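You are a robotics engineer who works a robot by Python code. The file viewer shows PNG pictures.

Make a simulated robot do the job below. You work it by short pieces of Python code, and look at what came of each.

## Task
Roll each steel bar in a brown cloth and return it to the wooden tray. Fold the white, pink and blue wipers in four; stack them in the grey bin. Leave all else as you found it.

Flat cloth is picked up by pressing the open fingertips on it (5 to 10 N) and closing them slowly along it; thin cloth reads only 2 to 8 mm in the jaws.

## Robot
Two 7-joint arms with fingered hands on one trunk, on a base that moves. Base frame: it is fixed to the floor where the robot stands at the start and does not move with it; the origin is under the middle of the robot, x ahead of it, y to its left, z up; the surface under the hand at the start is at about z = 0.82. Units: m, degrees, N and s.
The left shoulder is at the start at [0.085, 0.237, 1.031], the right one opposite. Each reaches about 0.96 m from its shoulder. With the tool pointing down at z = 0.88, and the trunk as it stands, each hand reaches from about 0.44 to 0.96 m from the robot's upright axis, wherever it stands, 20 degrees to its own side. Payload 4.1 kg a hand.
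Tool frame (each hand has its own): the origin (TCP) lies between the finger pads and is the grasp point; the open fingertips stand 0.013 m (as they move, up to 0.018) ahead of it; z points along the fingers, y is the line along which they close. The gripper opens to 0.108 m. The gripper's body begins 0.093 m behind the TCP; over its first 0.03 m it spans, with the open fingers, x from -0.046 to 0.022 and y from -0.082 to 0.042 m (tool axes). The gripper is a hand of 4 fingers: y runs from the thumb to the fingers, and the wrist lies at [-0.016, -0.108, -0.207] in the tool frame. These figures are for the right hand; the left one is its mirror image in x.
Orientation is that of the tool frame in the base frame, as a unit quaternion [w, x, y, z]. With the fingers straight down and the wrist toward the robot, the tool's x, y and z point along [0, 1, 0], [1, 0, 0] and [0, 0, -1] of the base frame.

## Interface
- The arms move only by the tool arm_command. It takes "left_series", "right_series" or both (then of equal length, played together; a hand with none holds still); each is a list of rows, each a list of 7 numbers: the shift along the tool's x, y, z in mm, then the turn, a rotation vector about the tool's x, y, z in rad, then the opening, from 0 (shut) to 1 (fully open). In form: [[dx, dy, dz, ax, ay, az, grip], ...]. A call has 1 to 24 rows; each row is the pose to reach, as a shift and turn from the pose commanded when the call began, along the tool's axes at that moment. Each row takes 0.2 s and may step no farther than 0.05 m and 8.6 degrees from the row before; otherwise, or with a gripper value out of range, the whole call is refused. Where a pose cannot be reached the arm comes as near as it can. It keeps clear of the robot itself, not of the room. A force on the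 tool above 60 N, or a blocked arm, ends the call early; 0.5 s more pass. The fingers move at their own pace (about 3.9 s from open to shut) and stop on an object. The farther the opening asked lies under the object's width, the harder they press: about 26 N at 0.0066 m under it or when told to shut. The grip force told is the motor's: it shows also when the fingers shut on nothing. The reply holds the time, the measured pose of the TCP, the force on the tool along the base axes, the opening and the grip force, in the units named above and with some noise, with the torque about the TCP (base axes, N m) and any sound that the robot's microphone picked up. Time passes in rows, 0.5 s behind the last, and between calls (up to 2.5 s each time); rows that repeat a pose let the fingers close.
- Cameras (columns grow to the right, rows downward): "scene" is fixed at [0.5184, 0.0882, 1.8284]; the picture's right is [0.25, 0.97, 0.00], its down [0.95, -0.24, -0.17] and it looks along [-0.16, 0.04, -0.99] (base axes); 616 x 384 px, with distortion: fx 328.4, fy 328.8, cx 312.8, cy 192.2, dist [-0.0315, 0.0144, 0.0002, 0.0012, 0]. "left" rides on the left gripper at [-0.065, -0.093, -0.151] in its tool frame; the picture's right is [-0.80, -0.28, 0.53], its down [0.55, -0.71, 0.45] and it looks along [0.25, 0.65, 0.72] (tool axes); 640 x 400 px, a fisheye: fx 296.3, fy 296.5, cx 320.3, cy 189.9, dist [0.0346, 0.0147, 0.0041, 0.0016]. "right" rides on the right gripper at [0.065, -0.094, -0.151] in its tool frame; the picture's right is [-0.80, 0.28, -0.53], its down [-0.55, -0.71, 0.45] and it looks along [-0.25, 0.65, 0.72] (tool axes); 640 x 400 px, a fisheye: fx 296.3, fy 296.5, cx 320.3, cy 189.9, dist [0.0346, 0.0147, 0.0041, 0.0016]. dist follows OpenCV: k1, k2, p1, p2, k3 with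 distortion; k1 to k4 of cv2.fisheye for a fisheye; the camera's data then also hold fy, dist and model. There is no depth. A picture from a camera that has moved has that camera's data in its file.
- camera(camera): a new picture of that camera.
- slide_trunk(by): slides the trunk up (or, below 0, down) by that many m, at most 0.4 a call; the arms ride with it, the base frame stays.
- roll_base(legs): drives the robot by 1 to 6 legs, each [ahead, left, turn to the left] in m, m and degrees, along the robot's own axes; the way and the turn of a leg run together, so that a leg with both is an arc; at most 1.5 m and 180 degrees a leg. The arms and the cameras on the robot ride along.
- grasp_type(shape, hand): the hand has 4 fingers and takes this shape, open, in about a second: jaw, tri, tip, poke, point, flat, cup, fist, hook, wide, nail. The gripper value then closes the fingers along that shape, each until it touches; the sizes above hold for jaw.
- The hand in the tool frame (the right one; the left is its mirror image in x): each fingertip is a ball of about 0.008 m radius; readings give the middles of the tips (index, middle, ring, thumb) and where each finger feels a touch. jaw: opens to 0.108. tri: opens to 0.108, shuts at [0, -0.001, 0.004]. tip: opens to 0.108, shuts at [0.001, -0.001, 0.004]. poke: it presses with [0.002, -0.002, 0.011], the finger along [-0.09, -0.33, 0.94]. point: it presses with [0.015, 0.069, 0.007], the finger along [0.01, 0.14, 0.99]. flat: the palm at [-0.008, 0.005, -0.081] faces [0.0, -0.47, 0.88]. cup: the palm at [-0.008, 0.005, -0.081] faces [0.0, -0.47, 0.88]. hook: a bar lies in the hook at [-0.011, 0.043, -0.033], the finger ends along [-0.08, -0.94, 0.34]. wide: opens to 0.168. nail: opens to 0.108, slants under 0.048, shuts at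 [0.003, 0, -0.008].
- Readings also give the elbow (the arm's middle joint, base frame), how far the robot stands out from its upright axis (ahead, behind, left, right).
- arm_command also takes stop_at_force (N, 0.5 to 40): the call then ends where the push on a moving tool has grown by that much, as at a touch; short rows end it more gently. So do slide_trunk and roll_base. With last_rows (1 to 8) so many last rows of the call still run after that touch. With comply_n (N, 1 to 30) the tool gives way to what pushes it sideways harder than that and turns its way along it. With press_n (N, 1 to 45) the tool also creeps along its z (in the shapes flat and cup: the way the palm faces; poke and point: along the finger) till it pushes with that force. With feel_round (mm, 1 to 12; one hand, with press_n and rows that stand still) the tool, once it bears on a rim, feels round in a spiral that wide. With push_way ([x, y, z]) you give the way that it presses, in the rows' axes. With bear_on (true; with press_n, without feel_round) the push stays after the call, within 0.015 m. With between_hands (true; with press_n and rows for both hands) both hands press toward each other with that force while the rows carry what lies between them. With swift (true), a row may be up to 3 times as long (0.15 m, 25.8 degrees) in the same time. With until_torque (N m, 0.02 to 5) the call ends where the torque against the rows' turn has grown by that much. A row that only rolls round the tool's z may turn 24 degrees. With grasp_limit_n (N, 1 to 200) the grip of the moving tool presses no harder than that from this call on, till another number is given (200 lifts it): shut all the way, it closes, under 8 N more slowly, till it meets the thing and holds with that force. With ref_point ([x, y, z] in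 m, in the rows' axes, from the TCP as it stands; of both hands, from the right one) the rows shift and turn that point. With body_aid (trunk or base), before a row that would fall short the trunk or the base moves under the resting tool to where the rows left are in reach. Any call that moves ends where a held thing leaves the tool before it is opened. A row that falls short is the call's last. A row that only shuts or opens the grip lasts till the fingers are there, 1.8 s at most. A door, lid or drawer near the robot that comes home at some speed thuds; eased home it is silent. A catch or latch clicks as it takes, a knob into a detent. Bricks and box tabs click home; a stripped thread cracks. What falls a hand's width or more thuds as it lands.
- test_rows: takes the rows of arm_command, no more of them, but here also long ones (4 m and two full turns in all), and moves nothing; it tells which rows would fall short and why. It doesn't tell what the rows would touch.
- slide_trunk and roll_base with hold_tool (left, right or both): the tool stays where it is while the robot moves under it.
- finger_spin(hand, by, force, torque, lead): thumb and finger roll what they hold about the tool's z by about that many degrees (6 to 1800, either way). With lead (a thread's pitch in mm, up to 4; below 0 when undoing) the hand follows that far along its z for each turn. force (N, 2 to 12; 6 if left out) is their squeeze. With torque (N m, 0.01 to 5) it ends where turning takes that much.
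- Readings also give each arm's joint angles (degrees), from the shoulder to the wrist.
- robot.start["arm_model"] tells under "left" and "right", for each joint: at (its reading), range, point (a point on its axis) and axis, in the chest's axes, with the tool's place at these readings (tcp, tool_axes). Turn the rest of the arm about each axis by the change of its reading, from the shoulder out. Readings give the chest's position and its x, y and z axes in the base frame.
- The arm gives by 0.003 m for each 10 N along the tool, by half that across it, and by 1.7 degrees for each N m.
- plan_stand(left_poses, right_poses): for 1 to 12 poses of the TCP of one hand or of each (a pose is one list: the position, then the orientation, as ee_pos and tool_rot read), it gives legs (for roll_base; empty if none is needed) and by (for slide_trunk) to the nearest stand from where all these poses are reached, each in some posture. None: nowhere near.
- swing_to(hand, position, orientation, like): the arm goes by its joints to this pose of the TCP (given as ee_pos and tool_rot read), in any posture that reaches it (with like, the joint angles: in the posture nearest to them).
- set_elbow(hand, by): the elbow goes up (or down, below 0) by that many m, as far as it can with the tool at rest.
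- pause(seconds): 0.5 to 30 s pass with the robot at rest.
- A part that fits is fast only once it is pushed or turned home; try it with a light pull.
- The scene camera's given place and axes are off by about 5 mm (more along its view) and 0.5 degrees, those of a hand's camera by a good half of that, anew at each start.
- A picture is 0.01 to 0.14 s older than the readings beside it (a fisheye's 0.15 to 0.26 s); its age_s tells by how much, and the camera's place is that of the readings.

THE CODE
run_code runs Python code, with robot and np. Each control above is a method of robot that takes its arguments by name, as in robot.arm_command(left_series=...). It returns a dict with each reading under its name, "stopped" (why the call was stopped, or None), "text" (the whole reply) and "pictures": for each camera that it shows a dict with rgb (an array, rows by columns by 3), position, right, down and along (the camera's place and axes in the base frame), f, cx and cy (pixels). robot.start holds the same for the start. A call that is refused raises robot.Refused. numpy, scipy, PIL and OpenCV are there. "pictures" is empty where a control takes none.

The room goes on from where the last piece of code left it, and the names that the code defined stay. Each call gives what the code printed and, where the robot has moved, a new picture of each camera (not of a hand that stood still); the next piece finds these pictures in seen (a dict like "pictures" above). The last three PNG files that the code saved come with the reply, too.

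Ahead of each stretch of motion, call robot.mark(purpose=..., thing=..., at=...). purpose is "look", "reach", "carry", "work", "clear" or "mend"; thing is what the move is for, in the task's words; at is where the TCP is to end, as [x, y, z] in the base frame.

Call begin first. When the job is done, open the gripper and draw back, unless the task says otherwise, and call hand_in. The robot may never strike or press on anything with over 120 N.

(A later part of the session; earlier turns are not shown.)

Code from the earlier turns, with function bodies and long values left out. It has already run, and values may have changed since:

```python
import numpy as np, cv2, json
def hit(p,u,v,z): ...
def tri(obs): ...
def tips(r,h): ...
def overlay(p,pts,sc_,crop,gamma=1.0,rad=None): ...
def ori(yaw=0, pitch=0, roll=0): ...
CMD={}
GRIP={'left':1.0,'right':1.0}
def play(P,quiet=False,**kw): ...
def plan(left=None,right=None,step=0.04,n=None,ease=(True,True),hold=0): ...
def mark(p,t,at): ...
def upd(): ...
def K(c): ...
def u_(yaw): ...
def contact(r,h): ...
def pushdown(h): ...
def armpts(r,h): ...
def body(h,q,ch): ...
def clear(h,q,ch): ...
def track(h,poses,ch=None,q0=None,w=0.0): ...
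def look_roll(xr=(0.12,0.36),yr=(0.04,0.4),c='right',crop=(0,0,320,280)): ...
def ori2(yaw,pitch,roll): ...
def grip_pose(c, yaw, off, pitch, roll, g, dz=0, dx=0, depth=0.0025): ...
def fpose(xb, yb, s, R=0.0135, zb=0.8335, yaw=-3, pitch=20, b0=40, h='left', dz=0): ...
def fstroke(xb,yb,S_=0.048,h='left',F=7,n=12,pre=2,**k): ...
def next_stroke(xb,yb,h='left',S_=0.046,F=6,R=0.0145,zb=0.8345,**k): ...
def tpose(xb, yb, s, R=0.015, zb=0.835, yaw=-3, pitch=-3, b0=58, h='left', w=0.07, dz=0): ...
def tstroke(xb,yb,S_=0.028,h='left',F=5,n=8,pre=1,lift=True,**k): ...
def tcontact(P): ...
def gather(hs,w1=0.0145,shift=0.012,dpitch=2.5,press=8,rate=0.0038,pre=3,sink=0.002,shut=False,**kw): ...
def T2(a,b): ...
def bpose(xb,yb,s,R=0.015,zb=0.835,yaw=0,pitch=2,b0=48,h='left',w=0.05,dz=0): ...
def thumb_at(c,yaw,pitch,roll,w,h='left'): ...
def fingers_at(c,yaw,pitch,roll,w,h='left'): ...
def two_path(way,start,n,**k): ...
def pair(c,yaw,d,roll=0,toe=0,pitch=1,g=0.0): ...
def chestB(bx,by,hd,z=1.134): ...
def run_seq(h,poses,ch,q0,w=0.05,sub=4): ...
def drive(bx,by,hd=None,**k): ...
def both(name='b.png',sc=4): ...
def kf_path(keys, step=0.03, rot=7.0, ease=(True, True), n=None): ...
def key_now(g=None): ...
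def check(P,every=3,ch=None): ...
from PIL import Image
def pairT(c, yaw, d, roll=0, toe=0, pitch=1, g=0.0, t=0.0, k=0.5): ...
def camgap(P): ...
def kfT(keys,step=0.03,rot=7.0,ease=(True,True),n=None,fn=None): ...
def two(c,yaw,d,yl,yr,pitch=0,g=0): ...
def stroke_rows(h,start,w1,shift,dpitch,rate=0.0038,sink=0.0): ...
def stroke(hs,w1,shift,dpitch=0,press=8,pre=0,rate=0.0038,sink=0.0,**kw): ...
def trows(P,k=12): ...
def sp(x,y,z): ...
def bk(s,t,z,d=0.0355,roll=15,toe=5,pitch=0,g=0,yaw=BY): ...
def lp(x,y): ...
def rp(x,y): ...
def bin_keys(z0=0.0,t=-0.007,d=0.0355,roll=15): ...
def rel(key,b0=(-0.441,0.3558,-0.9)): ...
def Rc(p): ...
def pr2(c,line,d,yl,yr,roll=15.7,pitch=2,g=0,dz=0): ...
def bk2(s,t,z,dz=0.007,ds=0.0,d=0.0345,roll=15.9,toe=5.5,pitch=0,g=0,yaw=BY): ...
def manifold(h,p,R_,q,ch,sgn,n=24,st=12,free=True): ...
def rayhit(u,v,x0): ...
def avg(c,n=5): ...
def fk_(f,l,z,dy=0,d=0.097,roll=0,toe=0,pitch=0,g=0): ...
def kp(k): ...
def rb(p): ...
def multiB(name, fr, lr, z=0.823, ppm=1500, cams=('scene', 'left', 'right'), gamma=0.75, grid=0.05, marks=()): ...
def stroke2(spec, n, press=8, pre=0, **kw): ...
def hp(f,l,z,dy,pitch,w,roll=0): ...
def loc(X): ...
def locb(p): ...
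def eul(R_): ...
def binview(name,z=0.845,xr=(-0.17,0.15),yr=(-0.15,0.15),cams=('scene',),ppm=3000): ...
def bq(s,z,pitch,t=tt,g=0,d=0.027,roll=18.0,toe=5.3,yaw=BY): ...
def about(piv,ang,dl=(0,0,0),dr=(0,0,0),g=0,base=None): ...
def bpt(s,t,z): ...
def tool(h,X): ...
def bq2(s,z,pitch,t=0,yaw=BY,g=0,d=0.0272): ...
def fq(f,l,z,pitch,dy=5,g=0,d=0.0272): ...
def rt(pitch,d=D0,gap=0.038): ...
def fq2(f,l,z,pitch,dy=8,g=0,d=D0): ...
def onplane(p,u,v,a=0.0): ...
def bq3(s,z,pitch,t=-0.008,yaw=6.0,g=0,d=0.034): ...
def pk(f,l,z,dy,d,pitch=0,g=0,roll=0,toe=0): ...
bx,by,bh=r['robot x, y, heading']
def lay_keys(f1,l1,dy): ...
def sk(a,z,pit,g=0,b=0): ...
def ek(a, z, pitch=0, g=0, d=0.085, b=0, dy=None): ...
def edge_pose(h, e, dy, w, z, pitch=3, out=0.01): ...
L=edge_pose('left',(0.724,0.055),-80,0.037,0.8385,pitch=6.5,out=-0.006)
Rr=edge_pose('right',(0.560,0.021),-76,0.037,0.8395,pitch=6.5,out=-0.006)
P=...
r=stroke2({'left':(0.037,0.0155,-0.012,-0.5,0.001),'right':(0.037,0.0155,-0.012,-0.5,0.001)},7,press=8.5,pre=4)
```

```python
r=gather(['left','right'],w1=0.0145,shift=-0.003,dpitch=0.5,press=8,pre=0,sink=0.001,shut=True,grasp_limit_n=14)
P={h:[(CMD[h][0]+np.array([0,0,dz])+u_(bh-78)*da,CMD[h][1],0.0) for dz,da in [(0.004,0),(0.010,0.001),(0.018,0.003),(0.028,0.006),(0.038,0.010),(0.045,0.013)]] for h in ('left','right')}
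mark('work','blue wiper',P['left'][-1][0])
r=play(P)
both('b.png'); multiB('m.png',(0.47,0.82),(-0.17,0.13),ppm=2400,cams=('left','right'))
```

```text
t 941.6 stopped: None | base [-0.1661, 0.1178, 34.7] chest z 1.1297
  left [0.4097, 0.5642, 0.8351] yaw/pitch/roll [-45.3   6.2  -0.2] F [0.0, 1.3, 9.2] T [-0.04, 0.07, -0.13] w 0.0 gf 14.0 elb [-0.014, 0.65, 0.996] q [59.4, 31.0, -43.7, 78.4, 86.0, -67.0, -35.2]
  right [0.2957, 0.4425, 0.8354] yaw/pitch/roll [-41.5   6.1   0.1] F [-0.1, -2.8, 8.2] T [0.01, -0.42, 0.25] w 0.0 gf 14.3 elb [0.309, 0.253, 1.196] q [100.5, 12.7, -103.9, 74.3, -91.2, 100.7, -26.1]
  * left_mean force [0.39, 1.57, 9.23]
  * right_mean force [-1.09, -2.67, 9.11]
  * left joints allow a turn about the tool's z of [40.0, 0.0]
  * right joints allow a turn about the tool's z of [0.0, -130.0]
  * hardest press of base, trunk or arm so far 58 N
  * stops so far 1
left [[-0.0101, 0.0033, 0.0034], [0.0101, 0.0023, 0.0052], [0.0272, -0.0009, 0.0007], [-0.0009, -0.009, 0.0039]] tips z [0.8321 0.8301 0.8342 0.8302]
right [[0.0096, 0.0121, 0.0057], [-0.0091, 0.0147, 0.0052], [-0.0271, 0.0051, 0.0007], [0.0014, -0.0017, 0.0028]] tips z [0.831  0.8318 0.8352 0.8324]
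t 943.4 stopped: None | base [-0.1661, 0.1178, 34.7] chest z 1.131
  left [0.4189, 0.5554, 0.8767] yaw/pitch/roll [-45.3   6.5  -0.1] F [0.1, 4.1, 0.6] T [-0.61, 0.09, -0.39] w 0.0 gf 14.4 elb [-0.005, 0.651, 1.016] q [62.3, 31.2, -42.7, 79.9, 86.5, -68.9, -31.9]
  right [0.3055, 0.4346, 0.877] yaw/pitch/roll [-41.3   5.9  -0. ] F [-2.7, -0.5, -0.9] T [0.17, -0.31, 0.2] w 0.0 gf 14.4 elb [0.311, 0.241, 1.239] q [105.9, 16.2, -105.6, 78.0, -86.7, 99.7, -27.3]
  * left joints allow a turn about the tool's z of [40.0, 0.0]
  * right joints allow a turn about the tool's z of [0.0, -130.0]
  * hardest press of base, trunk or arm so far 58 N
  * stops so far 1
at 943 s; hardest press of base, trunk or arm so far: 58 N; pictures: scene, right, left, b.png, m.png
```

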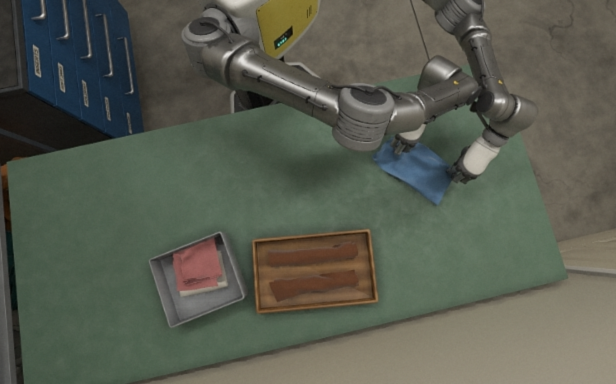

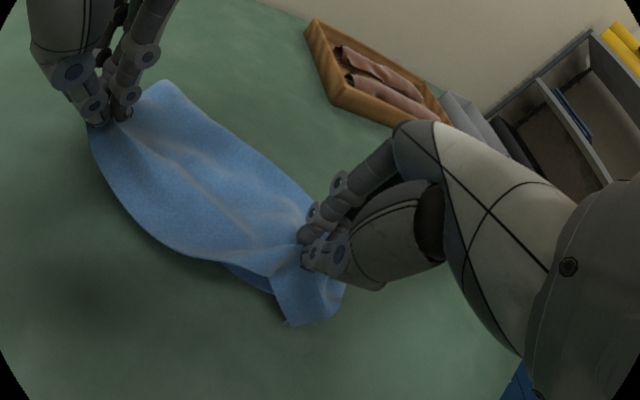

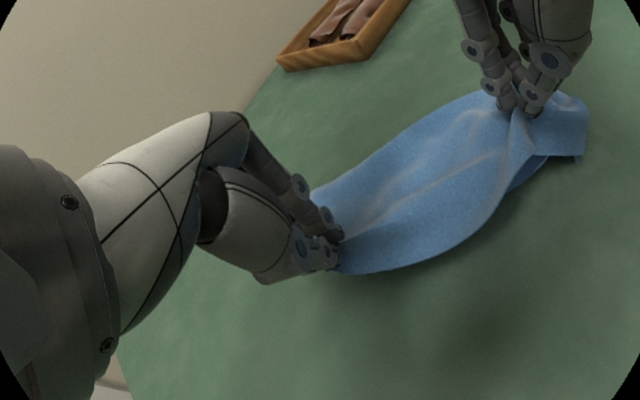

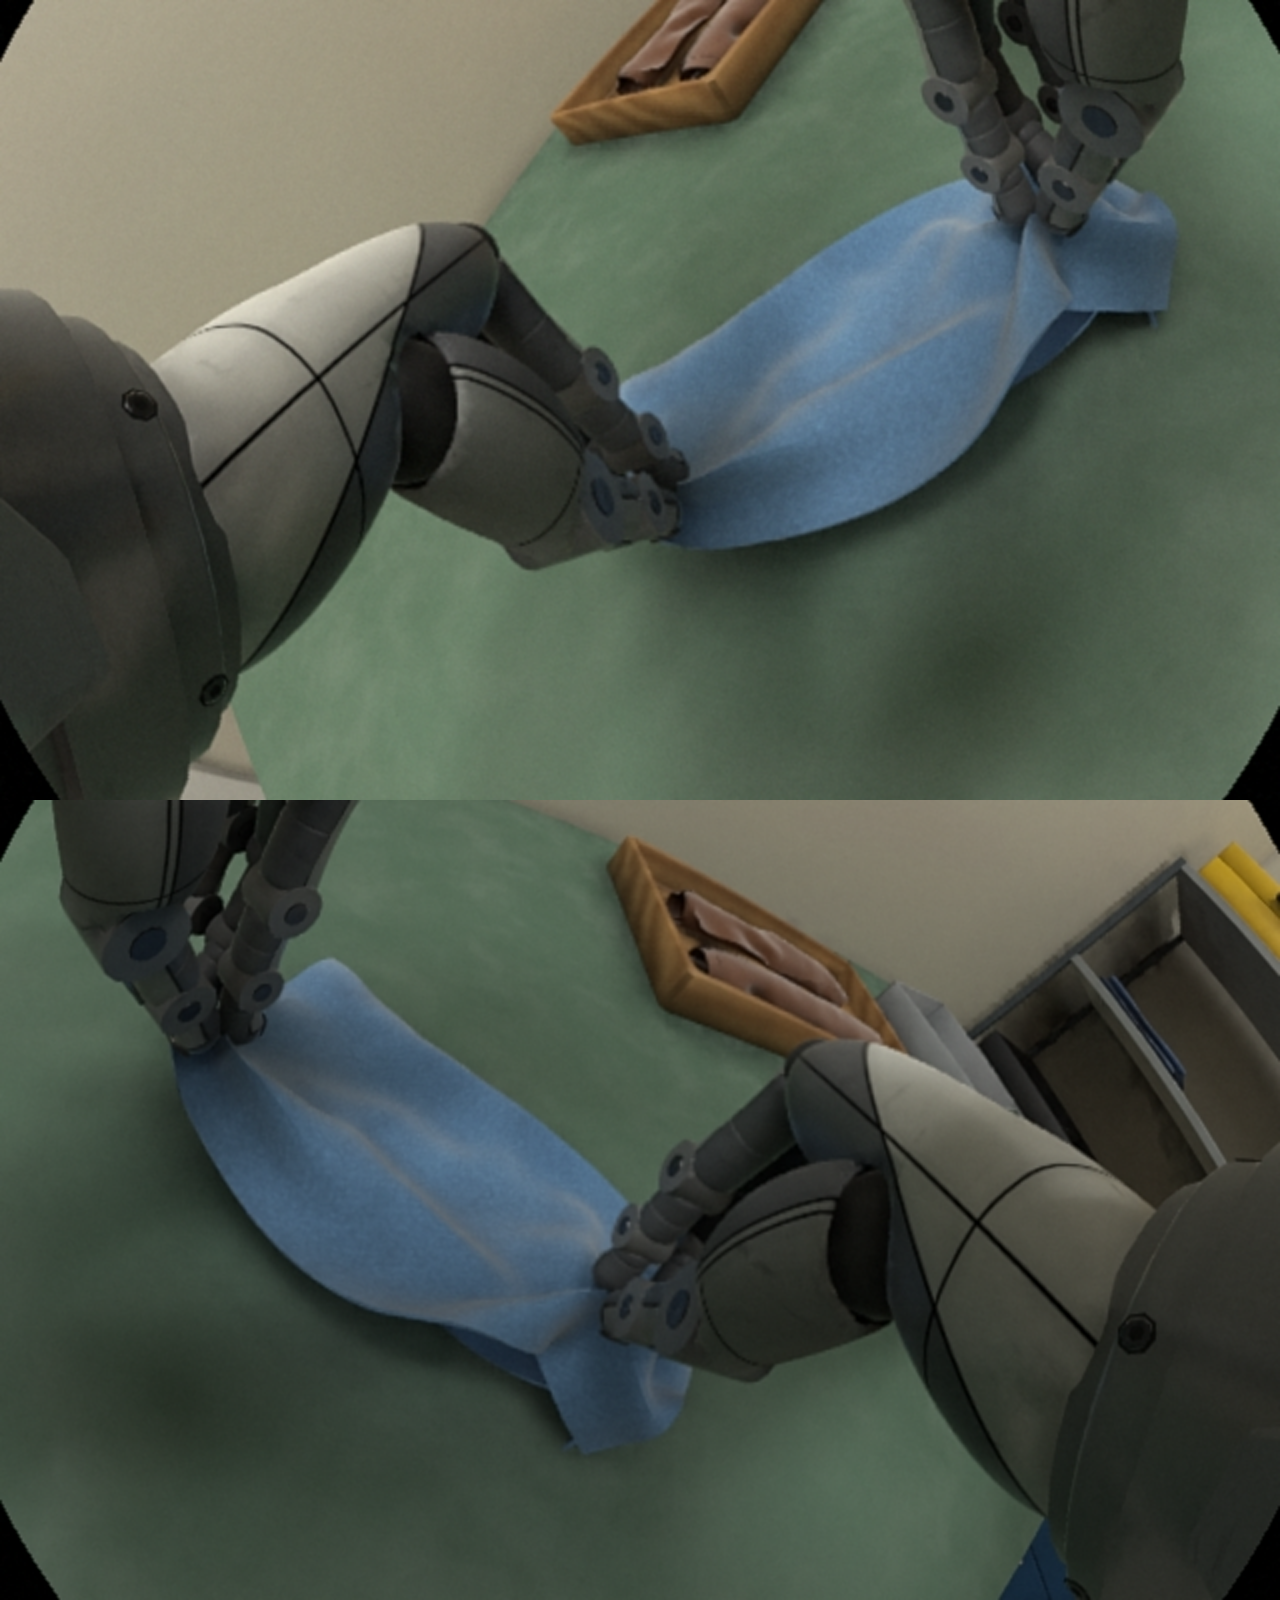

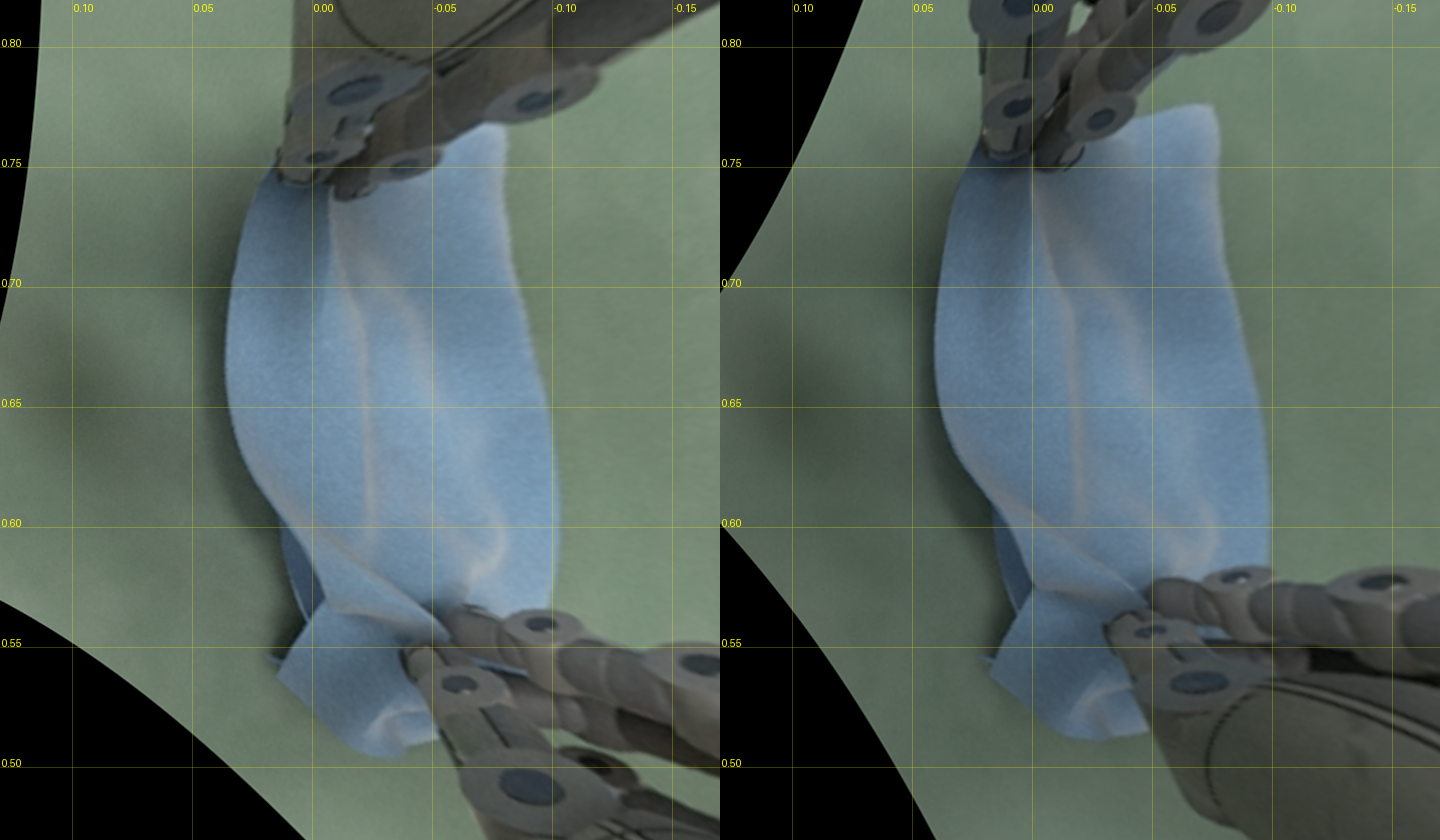

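```python
B0={h:CMD[h] for h in CMD}
U=u_(bh-79); V=u_(bh+11)
def arc(pts,step=0.015,ease=(True,True),g=0.0,base=None,sep=None):
    # pts: (a,z,pitch[,db]) relative to base poses; a toward the crease
    base=base or B0; W={}
    for h in ('left','right'):
        p,R_=base[h]; e=eul(R_); sg=1 if h=='left' else -1
        W[h]=[(np.r_[(p+U*(q[0] if np.isscalar(q[0]) else q[0][h=='right'])+V*sg*(q[3] if len(q)>3 else 0))[:2],q[1]],ori(e[0],q[2],0),q[4] if len(q)>4 else g) for q in pts]
    return plan(left=W['left'],right=W['right'],step=step,ease=ease)
P=arc([(0.035,0.903,8),(0.075,0.912,10),(0.105,0.908,10)]); print(len(P['left']),camgap(P)); trows(P)
mark('work','blue wiper',P['left'][-1][0])
r=play(P)
both('b.png'); avg('scene',4); multiB('m.png',(0.47,0.82),(-0.17,0.10),ppm=2200)
```

```text
10 0.044360241822258915
every row is in reach
left fingertips at the last pose, as now bent (base frame): [[0.489, 0.473, 0.903], [0.504, 0.486, 0.902], [0.513, 0.501, 0.907], [0.487, 0.487, 0.901]]
right fingertips at the last pose, as now bent (base frame): [[0.394, 0.362, 0.902], [0.383, 0.345, 0.904], [0.365, 0.338, 0.906], [0.379, 0.365, 0.902]]
t 945.9 stopped: None | base [-0.1661, 0.1178, 34.7] chest z 1.1311
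  left [0.4942, 0.4817, 0.9068] yaw/pitch/roll [-45.5  10.1   0.1] F [-0.4, 2.3, 0.1] T [-0.39, -0.13, -0.07] w 0.0 gf 14.4 elb [0.062, 0.597, 1.037] q [69.5, 20.3, -43.1, 69.0, 84.6, -65.8, -31.2]
  right [0.381, 0.36, 0.9065] yaw/pitch/roll [-41.3  10.1  -0.2] F [-0.9, 0.9, -0.7] T [-0.15, -0.08, 0.17] w 0.0 gf 14.1 elb [0.351, 0.176, 1.274] q [107.8, 28.4, -109.3, 87.6, -90.6, 99.9, -30.6]
  * left joints allow a turn about the tool's z of [30.0, 0.0]
  * right joints allow a turn about the tool's z of [0.0, -120.0]
  * hardest press of base, trunk or arm so far 58 N
  * stops so far 1
at 946 s; hardest press of base, trunk or arm so far: 58 N; pictures: scene, right, left, b.png, m.png
```

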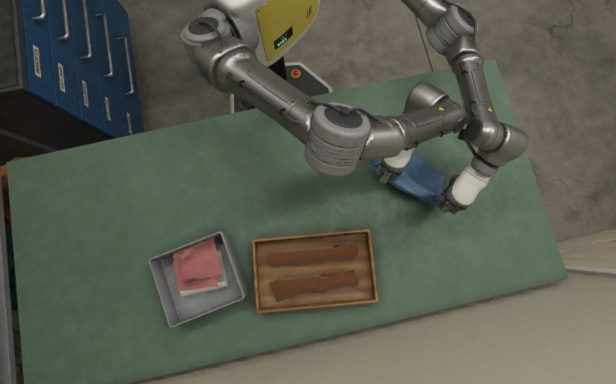

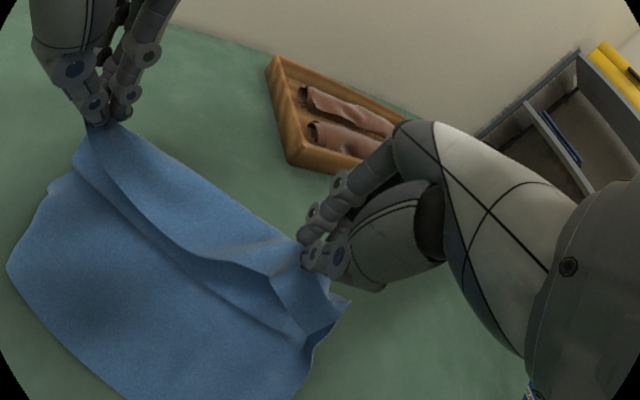

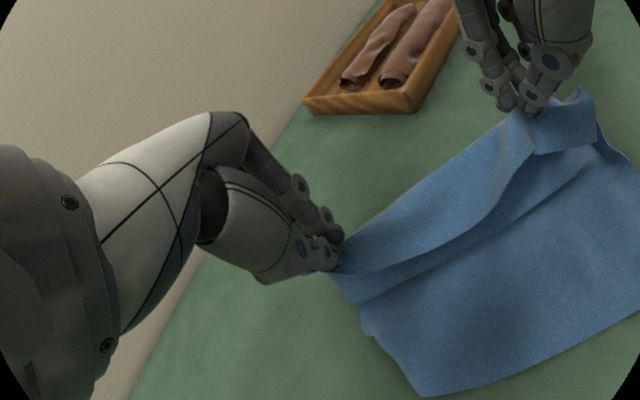

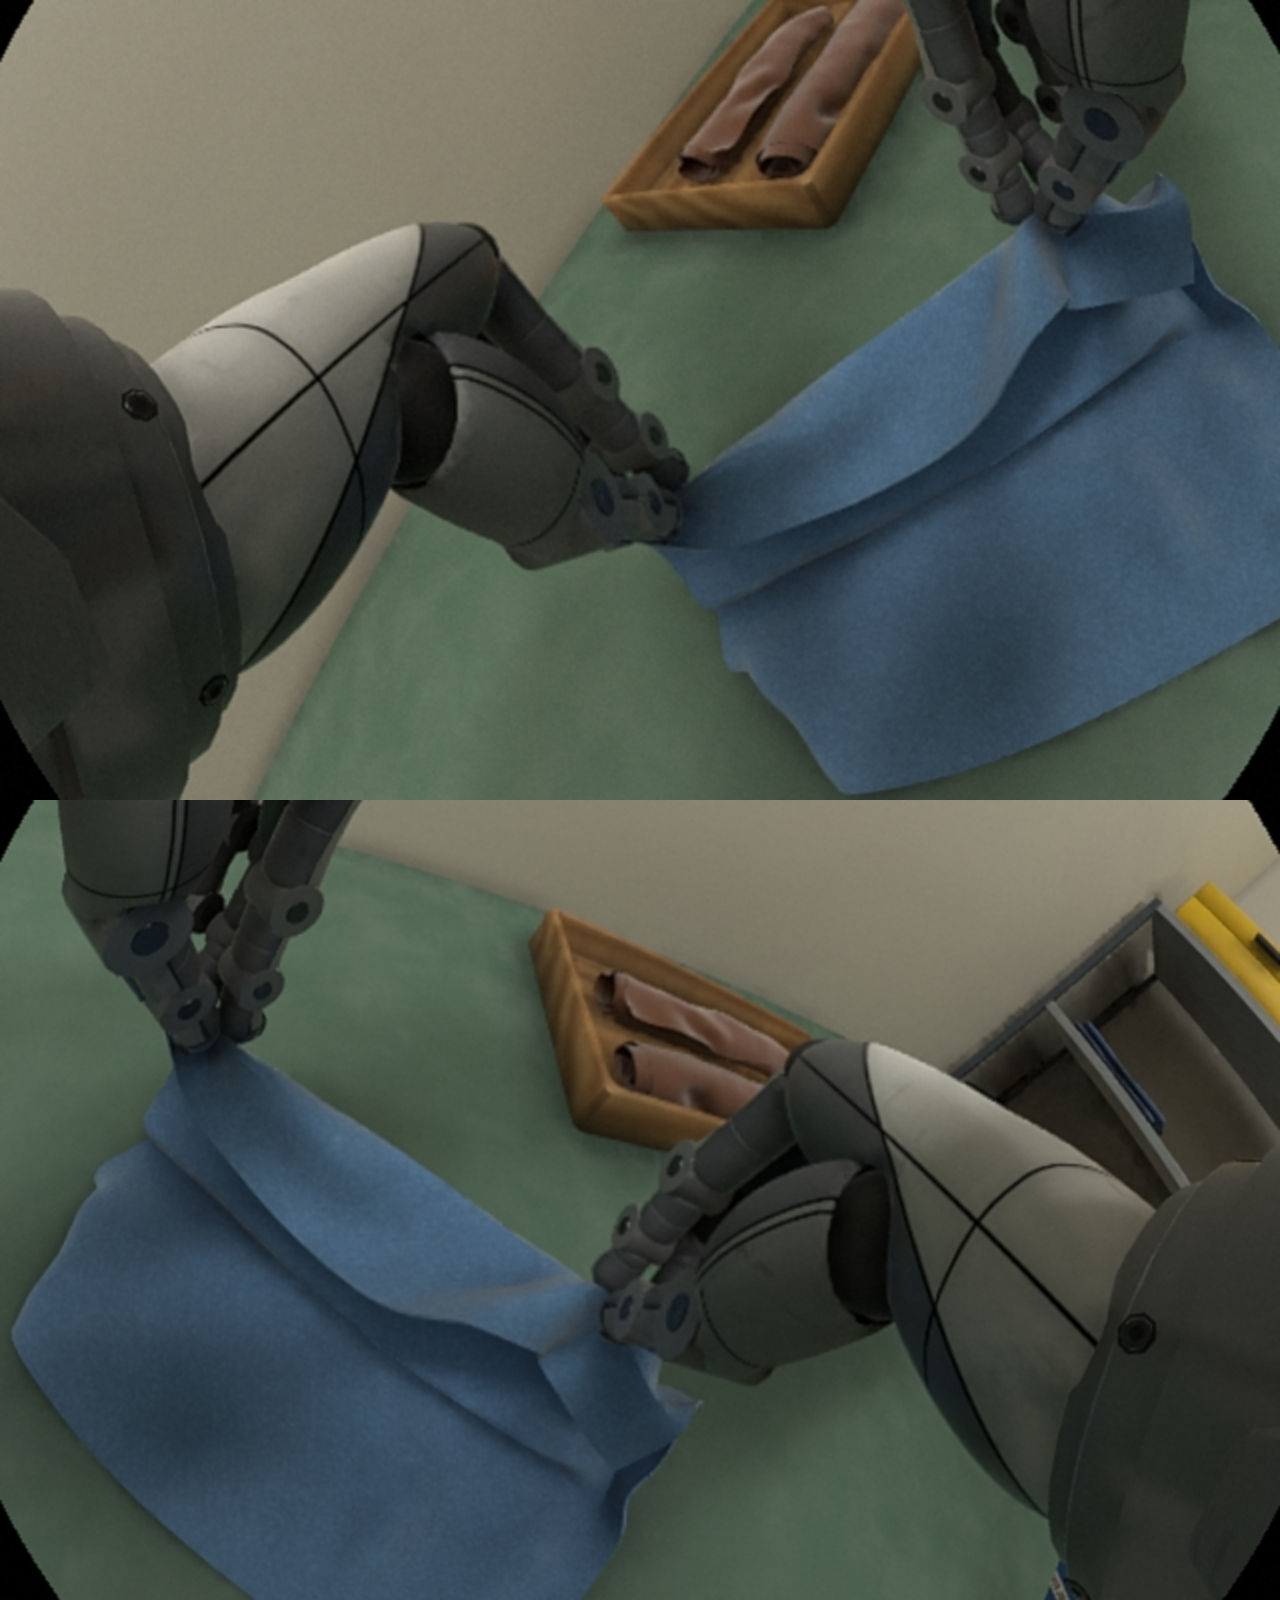

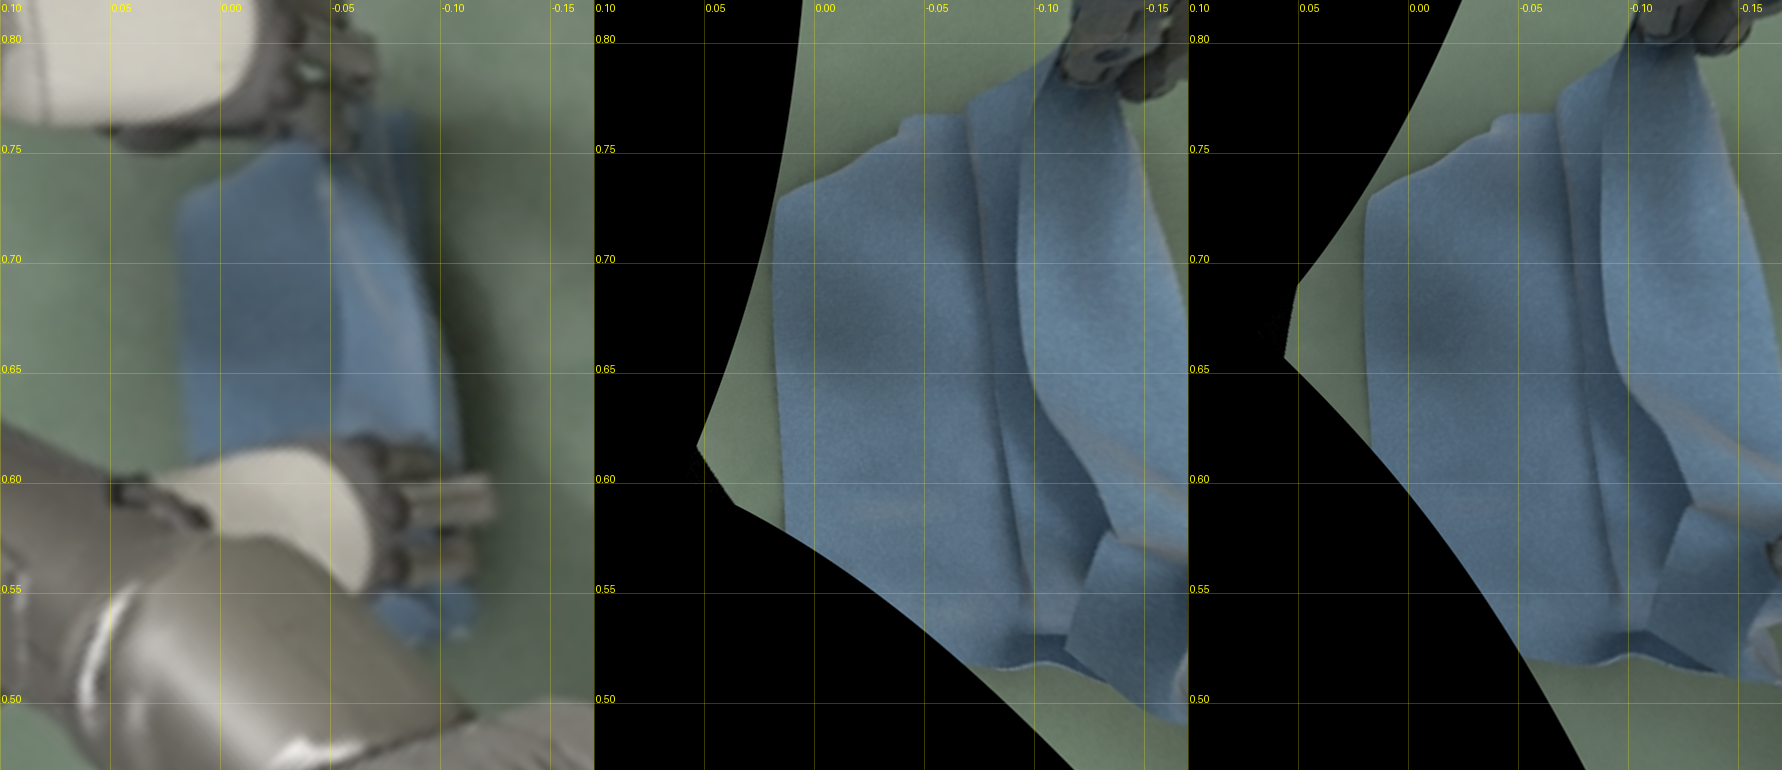

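```python
P=arc([(0.085,0.945,10),(0.045,0.995,11),(0.0,1.035,12),(-0.03,1.068,12)],step=0.02); print(len(P['left']),camgap(P)); check(P); trows(P)
mark('mend','blue wiper',P['left'][-1][0])
r=play(P)
both('b.png'); avg('scene',4)
Image.fromarray(overlay(K('scene'),[],5,(340,90,540,250),0.8)).save('z.png')
```

```text
13 0.044668891491677756
left err 0.0000 margin [(45, 5), (44, 5), (41, 5), (38, 5), (39, 5)] clear 0.157 [ 74.  40. -36.  83. 100. -76. -26.]
right err 0.0000 margin [(16, 5), (14, 5), (12, 5), (10, 5), (10, 5)] clear 0.216 [ 132.   14. -115.   72.  -66.  104.  -42.]
every row is in reach
left fingertips at the last pose, as now bent (base frame): [[0.392, 0.567, 1.063], [0.407, 0.58, 1.062], [0.416, 0.595, 1.066], [0.391, 0.581, 1.061]]
right fingertips at the last pose, as now bent (base frame): [[0.297, 0.456, 1.063], [0.286, 0.44, 1.065], [0.269, 0.432, 1.066], [0.282, 0.459, 1.062]]
t 950.0 stopped: None | base [-0.1661, 0.1178, 34.7] chest z 1.1295
  left [0.3965, 0.5764, 1.0661] yaw/pitch/roll [-45.3  12.    0. ] F [0.0, 3.5, 0.9] T [-0.28, 0.03, -0.23] w 0.0 gf 14.3 elb [-0.011, 0.68, 1.101] q [72.6, 38.6, -33.0, 83.1, 97.1, -78.3, -25.7]
  right [0.2833, 0.4552, 1.0665] yaw/pitch/roll [-41.3  11.7  -0.3] F [-2.6, -0.7, -1.3] T [0.04, -0.21, 0.22] w 0.0 gf 14.0 elb [0.213, 0.238, 1.386] q [132.1, 14.7, -116.2, 72.5, -65.7, 103.4, -42.5]
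  * left joints allow a turn about the tool's z of [50.0, 0.0]
  * right joints allow a turn about the tool's z of [10.0, -130.0]
  * hardest press of base, trunk or arm so far 58 N
  * stops so far 1
at 952 s; hardest press of base, trunk or arm so far: 58 N; pictures: scene, right, left, b.png, z.png
```

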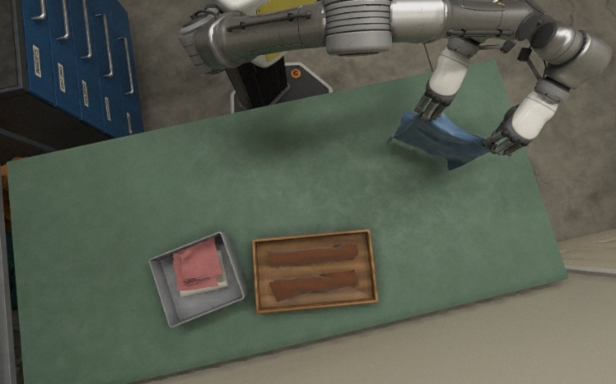

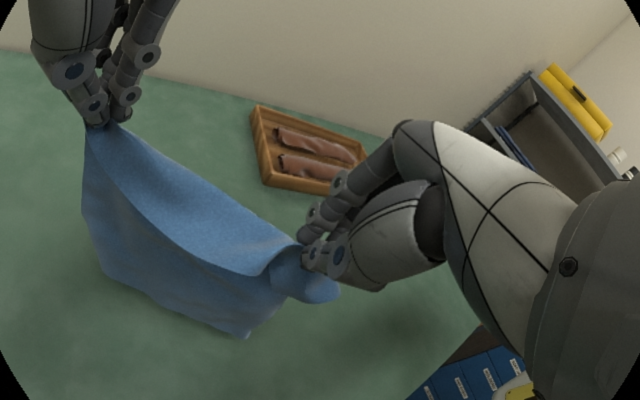

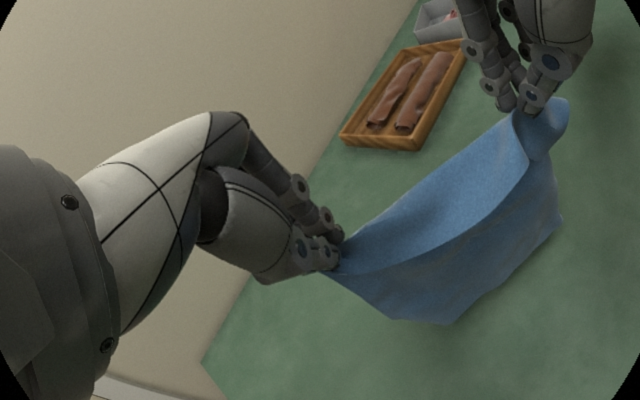

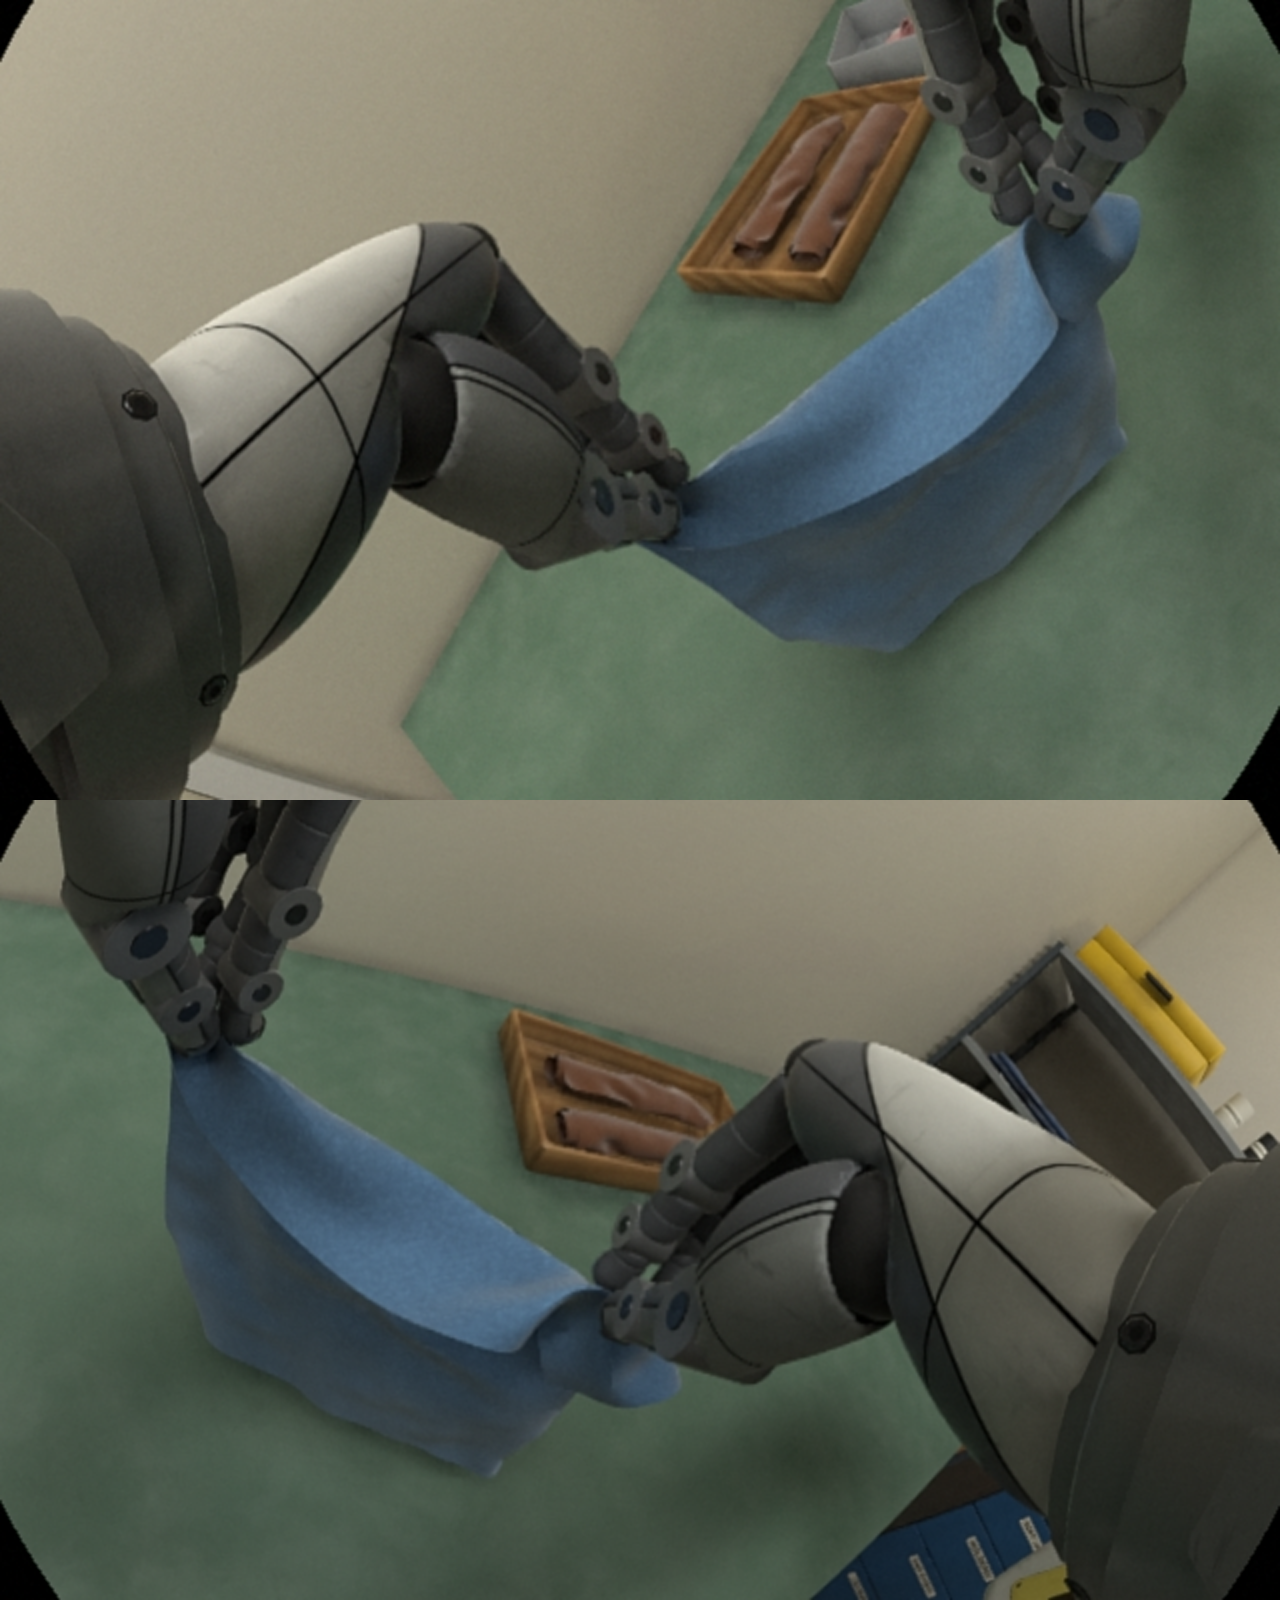

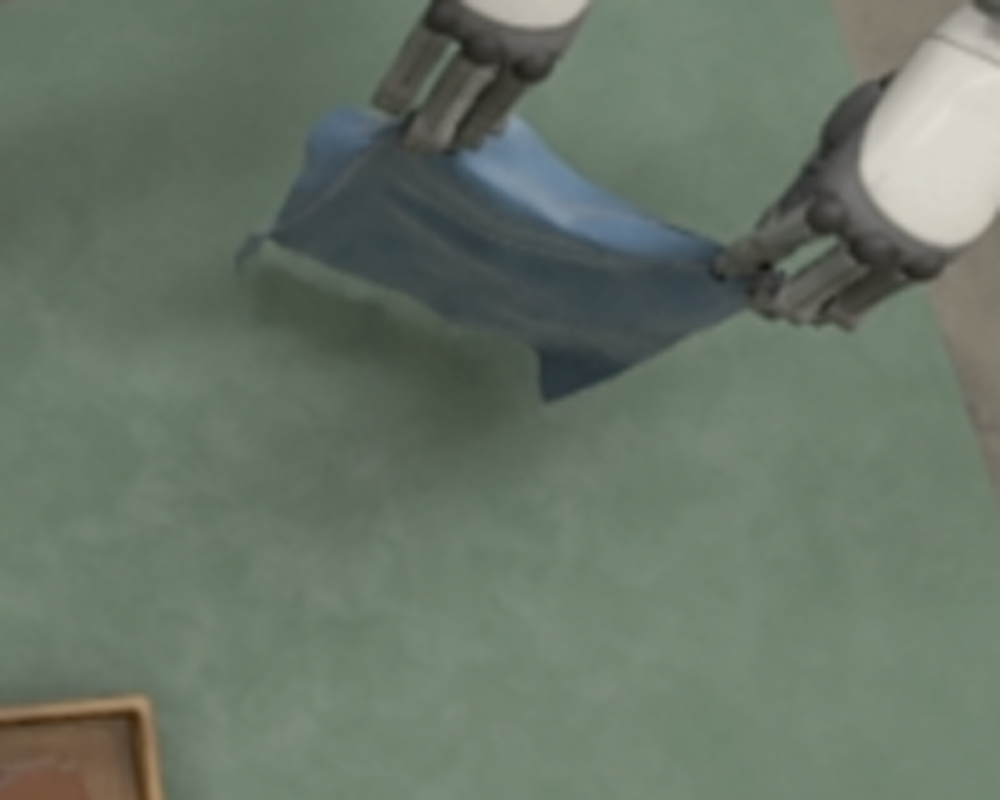

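```python
for c in ('left','right'): avg(c,4)
S_,L_,R__=K('scene'),K('left'),K('right')
for name,obs in [('farA',[(S_,449,170.4),(L_,392,319)]),('farB',[(S_,449,170.4),(R__,83,208)]),('farC',[(L_,392,319),(R__,83,208)]),('bend',[(L_,446,325),(R__,104,272)]),('near',[(L_,563,222),(R__,247,338)]),('nearS',[(S_,387.5,143.5),(L_,563,222)])]:
    X,e=tri(obs); print(name,rb(X),e)
print([rb(r[h+'_ee_pos']) for h in ('left','right')])
Image.fromarray(np.hstack([overlay(L_,[],3,(310,80,600,350),0.7),overlay(R__,[],3,(60,90,350,360),0.7)])).save('z.png')
```

```text
farA [0.741 0.033 0.86 ] [0.0168, 0.0168]
farB [0.742 0.032 0.874] [0.0215, 0.0215]
farC [0.731 0.063 0.937] [0.0025, 0.0025]
bend [0.701 0.055 0.835] [0.0001, 0.0001]
near [ 0.516 -0.011  0.829] [0.0014, 0.0014]
nearS [ 0.523 -0.014  0.825] [0.0077, 0.0077]
[array([0.724, 0.057, 1.066]), array([0.562, 0.021, 1.066])]
at 952 s; hardest press of base, trunk or arm so far: 58 N; pictures: z.png
```

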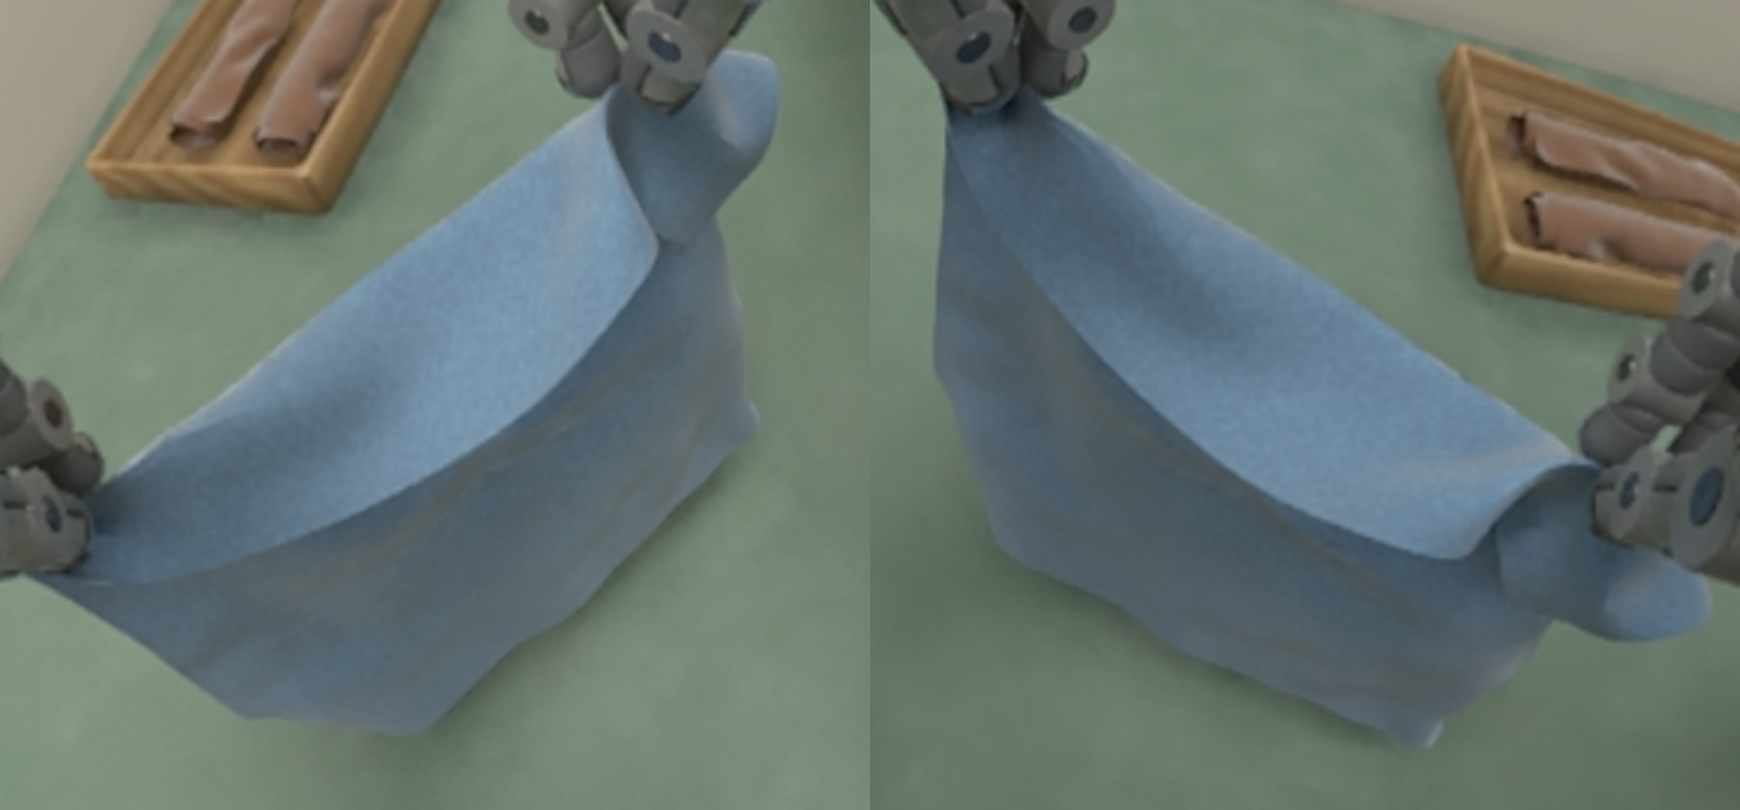

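```python
print(rb(hit(S_,449,170.4,0.825)),rb(hit(S_,449,170.4,0.84)))
P=arc([(-0.028,1.082,12),(0.0,1.078,12),(0.03,1.058,12),(0.055,1.040,11)],step=0.018); print(len(P['left']),camgap(P)); trows(P)
mark('work','blue wiper',P['left'][-1][0])
r=play(P)
both('b.png'); avg('scene',4)
Image.fromarray(overlay(K('scene'),[],5,(340,90,540,250),0.8)).save('z.png')
```

```text
[0.731 0.043 0.825] [0.728 0.037 0.84 ]
8 0.04482105427757017
every row is in reach
left fingertips at the last pose, as now bent (base frame): [[0.453, 0.508, 1.035], [0.468, 0.521, 1.034], [0.477, 0.536, 1.039], [0.451, 0.522, 1.033]]
right fingertips at the last pose, as now bent (base frame): [[0.358, 0.397, 1.035], [0.347, 0.38, 1.037], [0.33, 0.373, 1.038], [0.343, 0.4, 1.034]]
t 953.9 stopped: None | base [-0.1661, 0.1178, 34.7] chest z 1.1295
  left [0.4575, 0.5159, 1.0386] yaw/pitch/roll [-45.4  11.3  -0. ] F [-1.5, 2.4, -0.1] T [-0.46, -0.2, 0.12] w 0.0 gf 14.1 elb [0.042, 0.637, 1.097] q [75.7, 29.0, -37.4, 76.3, 91.3, -74.4, -24.8]
  right [0.3445, 0.3951, 1.0382] yaw/pitch/roll [-41.3  11.3   0. ] F [-0.6, 0.4, -1.1] T [-0.01, -0.14, 0.02] w 0.0 gf 14.3 elb [0.264, 0.192, 1.39] q [129.1, 24.4, -119.0, 83.6, -71.5, 97.6, -40.2]
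  * left joints allow a turn about the tool's z of [40.0, 0.0]
  * right joints allow a turn about the tool's z of [10.0, -130.0]
  * hardest press of base, trunk or arm so far 58 N
  * stops so far 1
at 955 s; hardest press of base, trunk or arm so far: 58 N; pictures: scene, right, left, b.png, z.png
```

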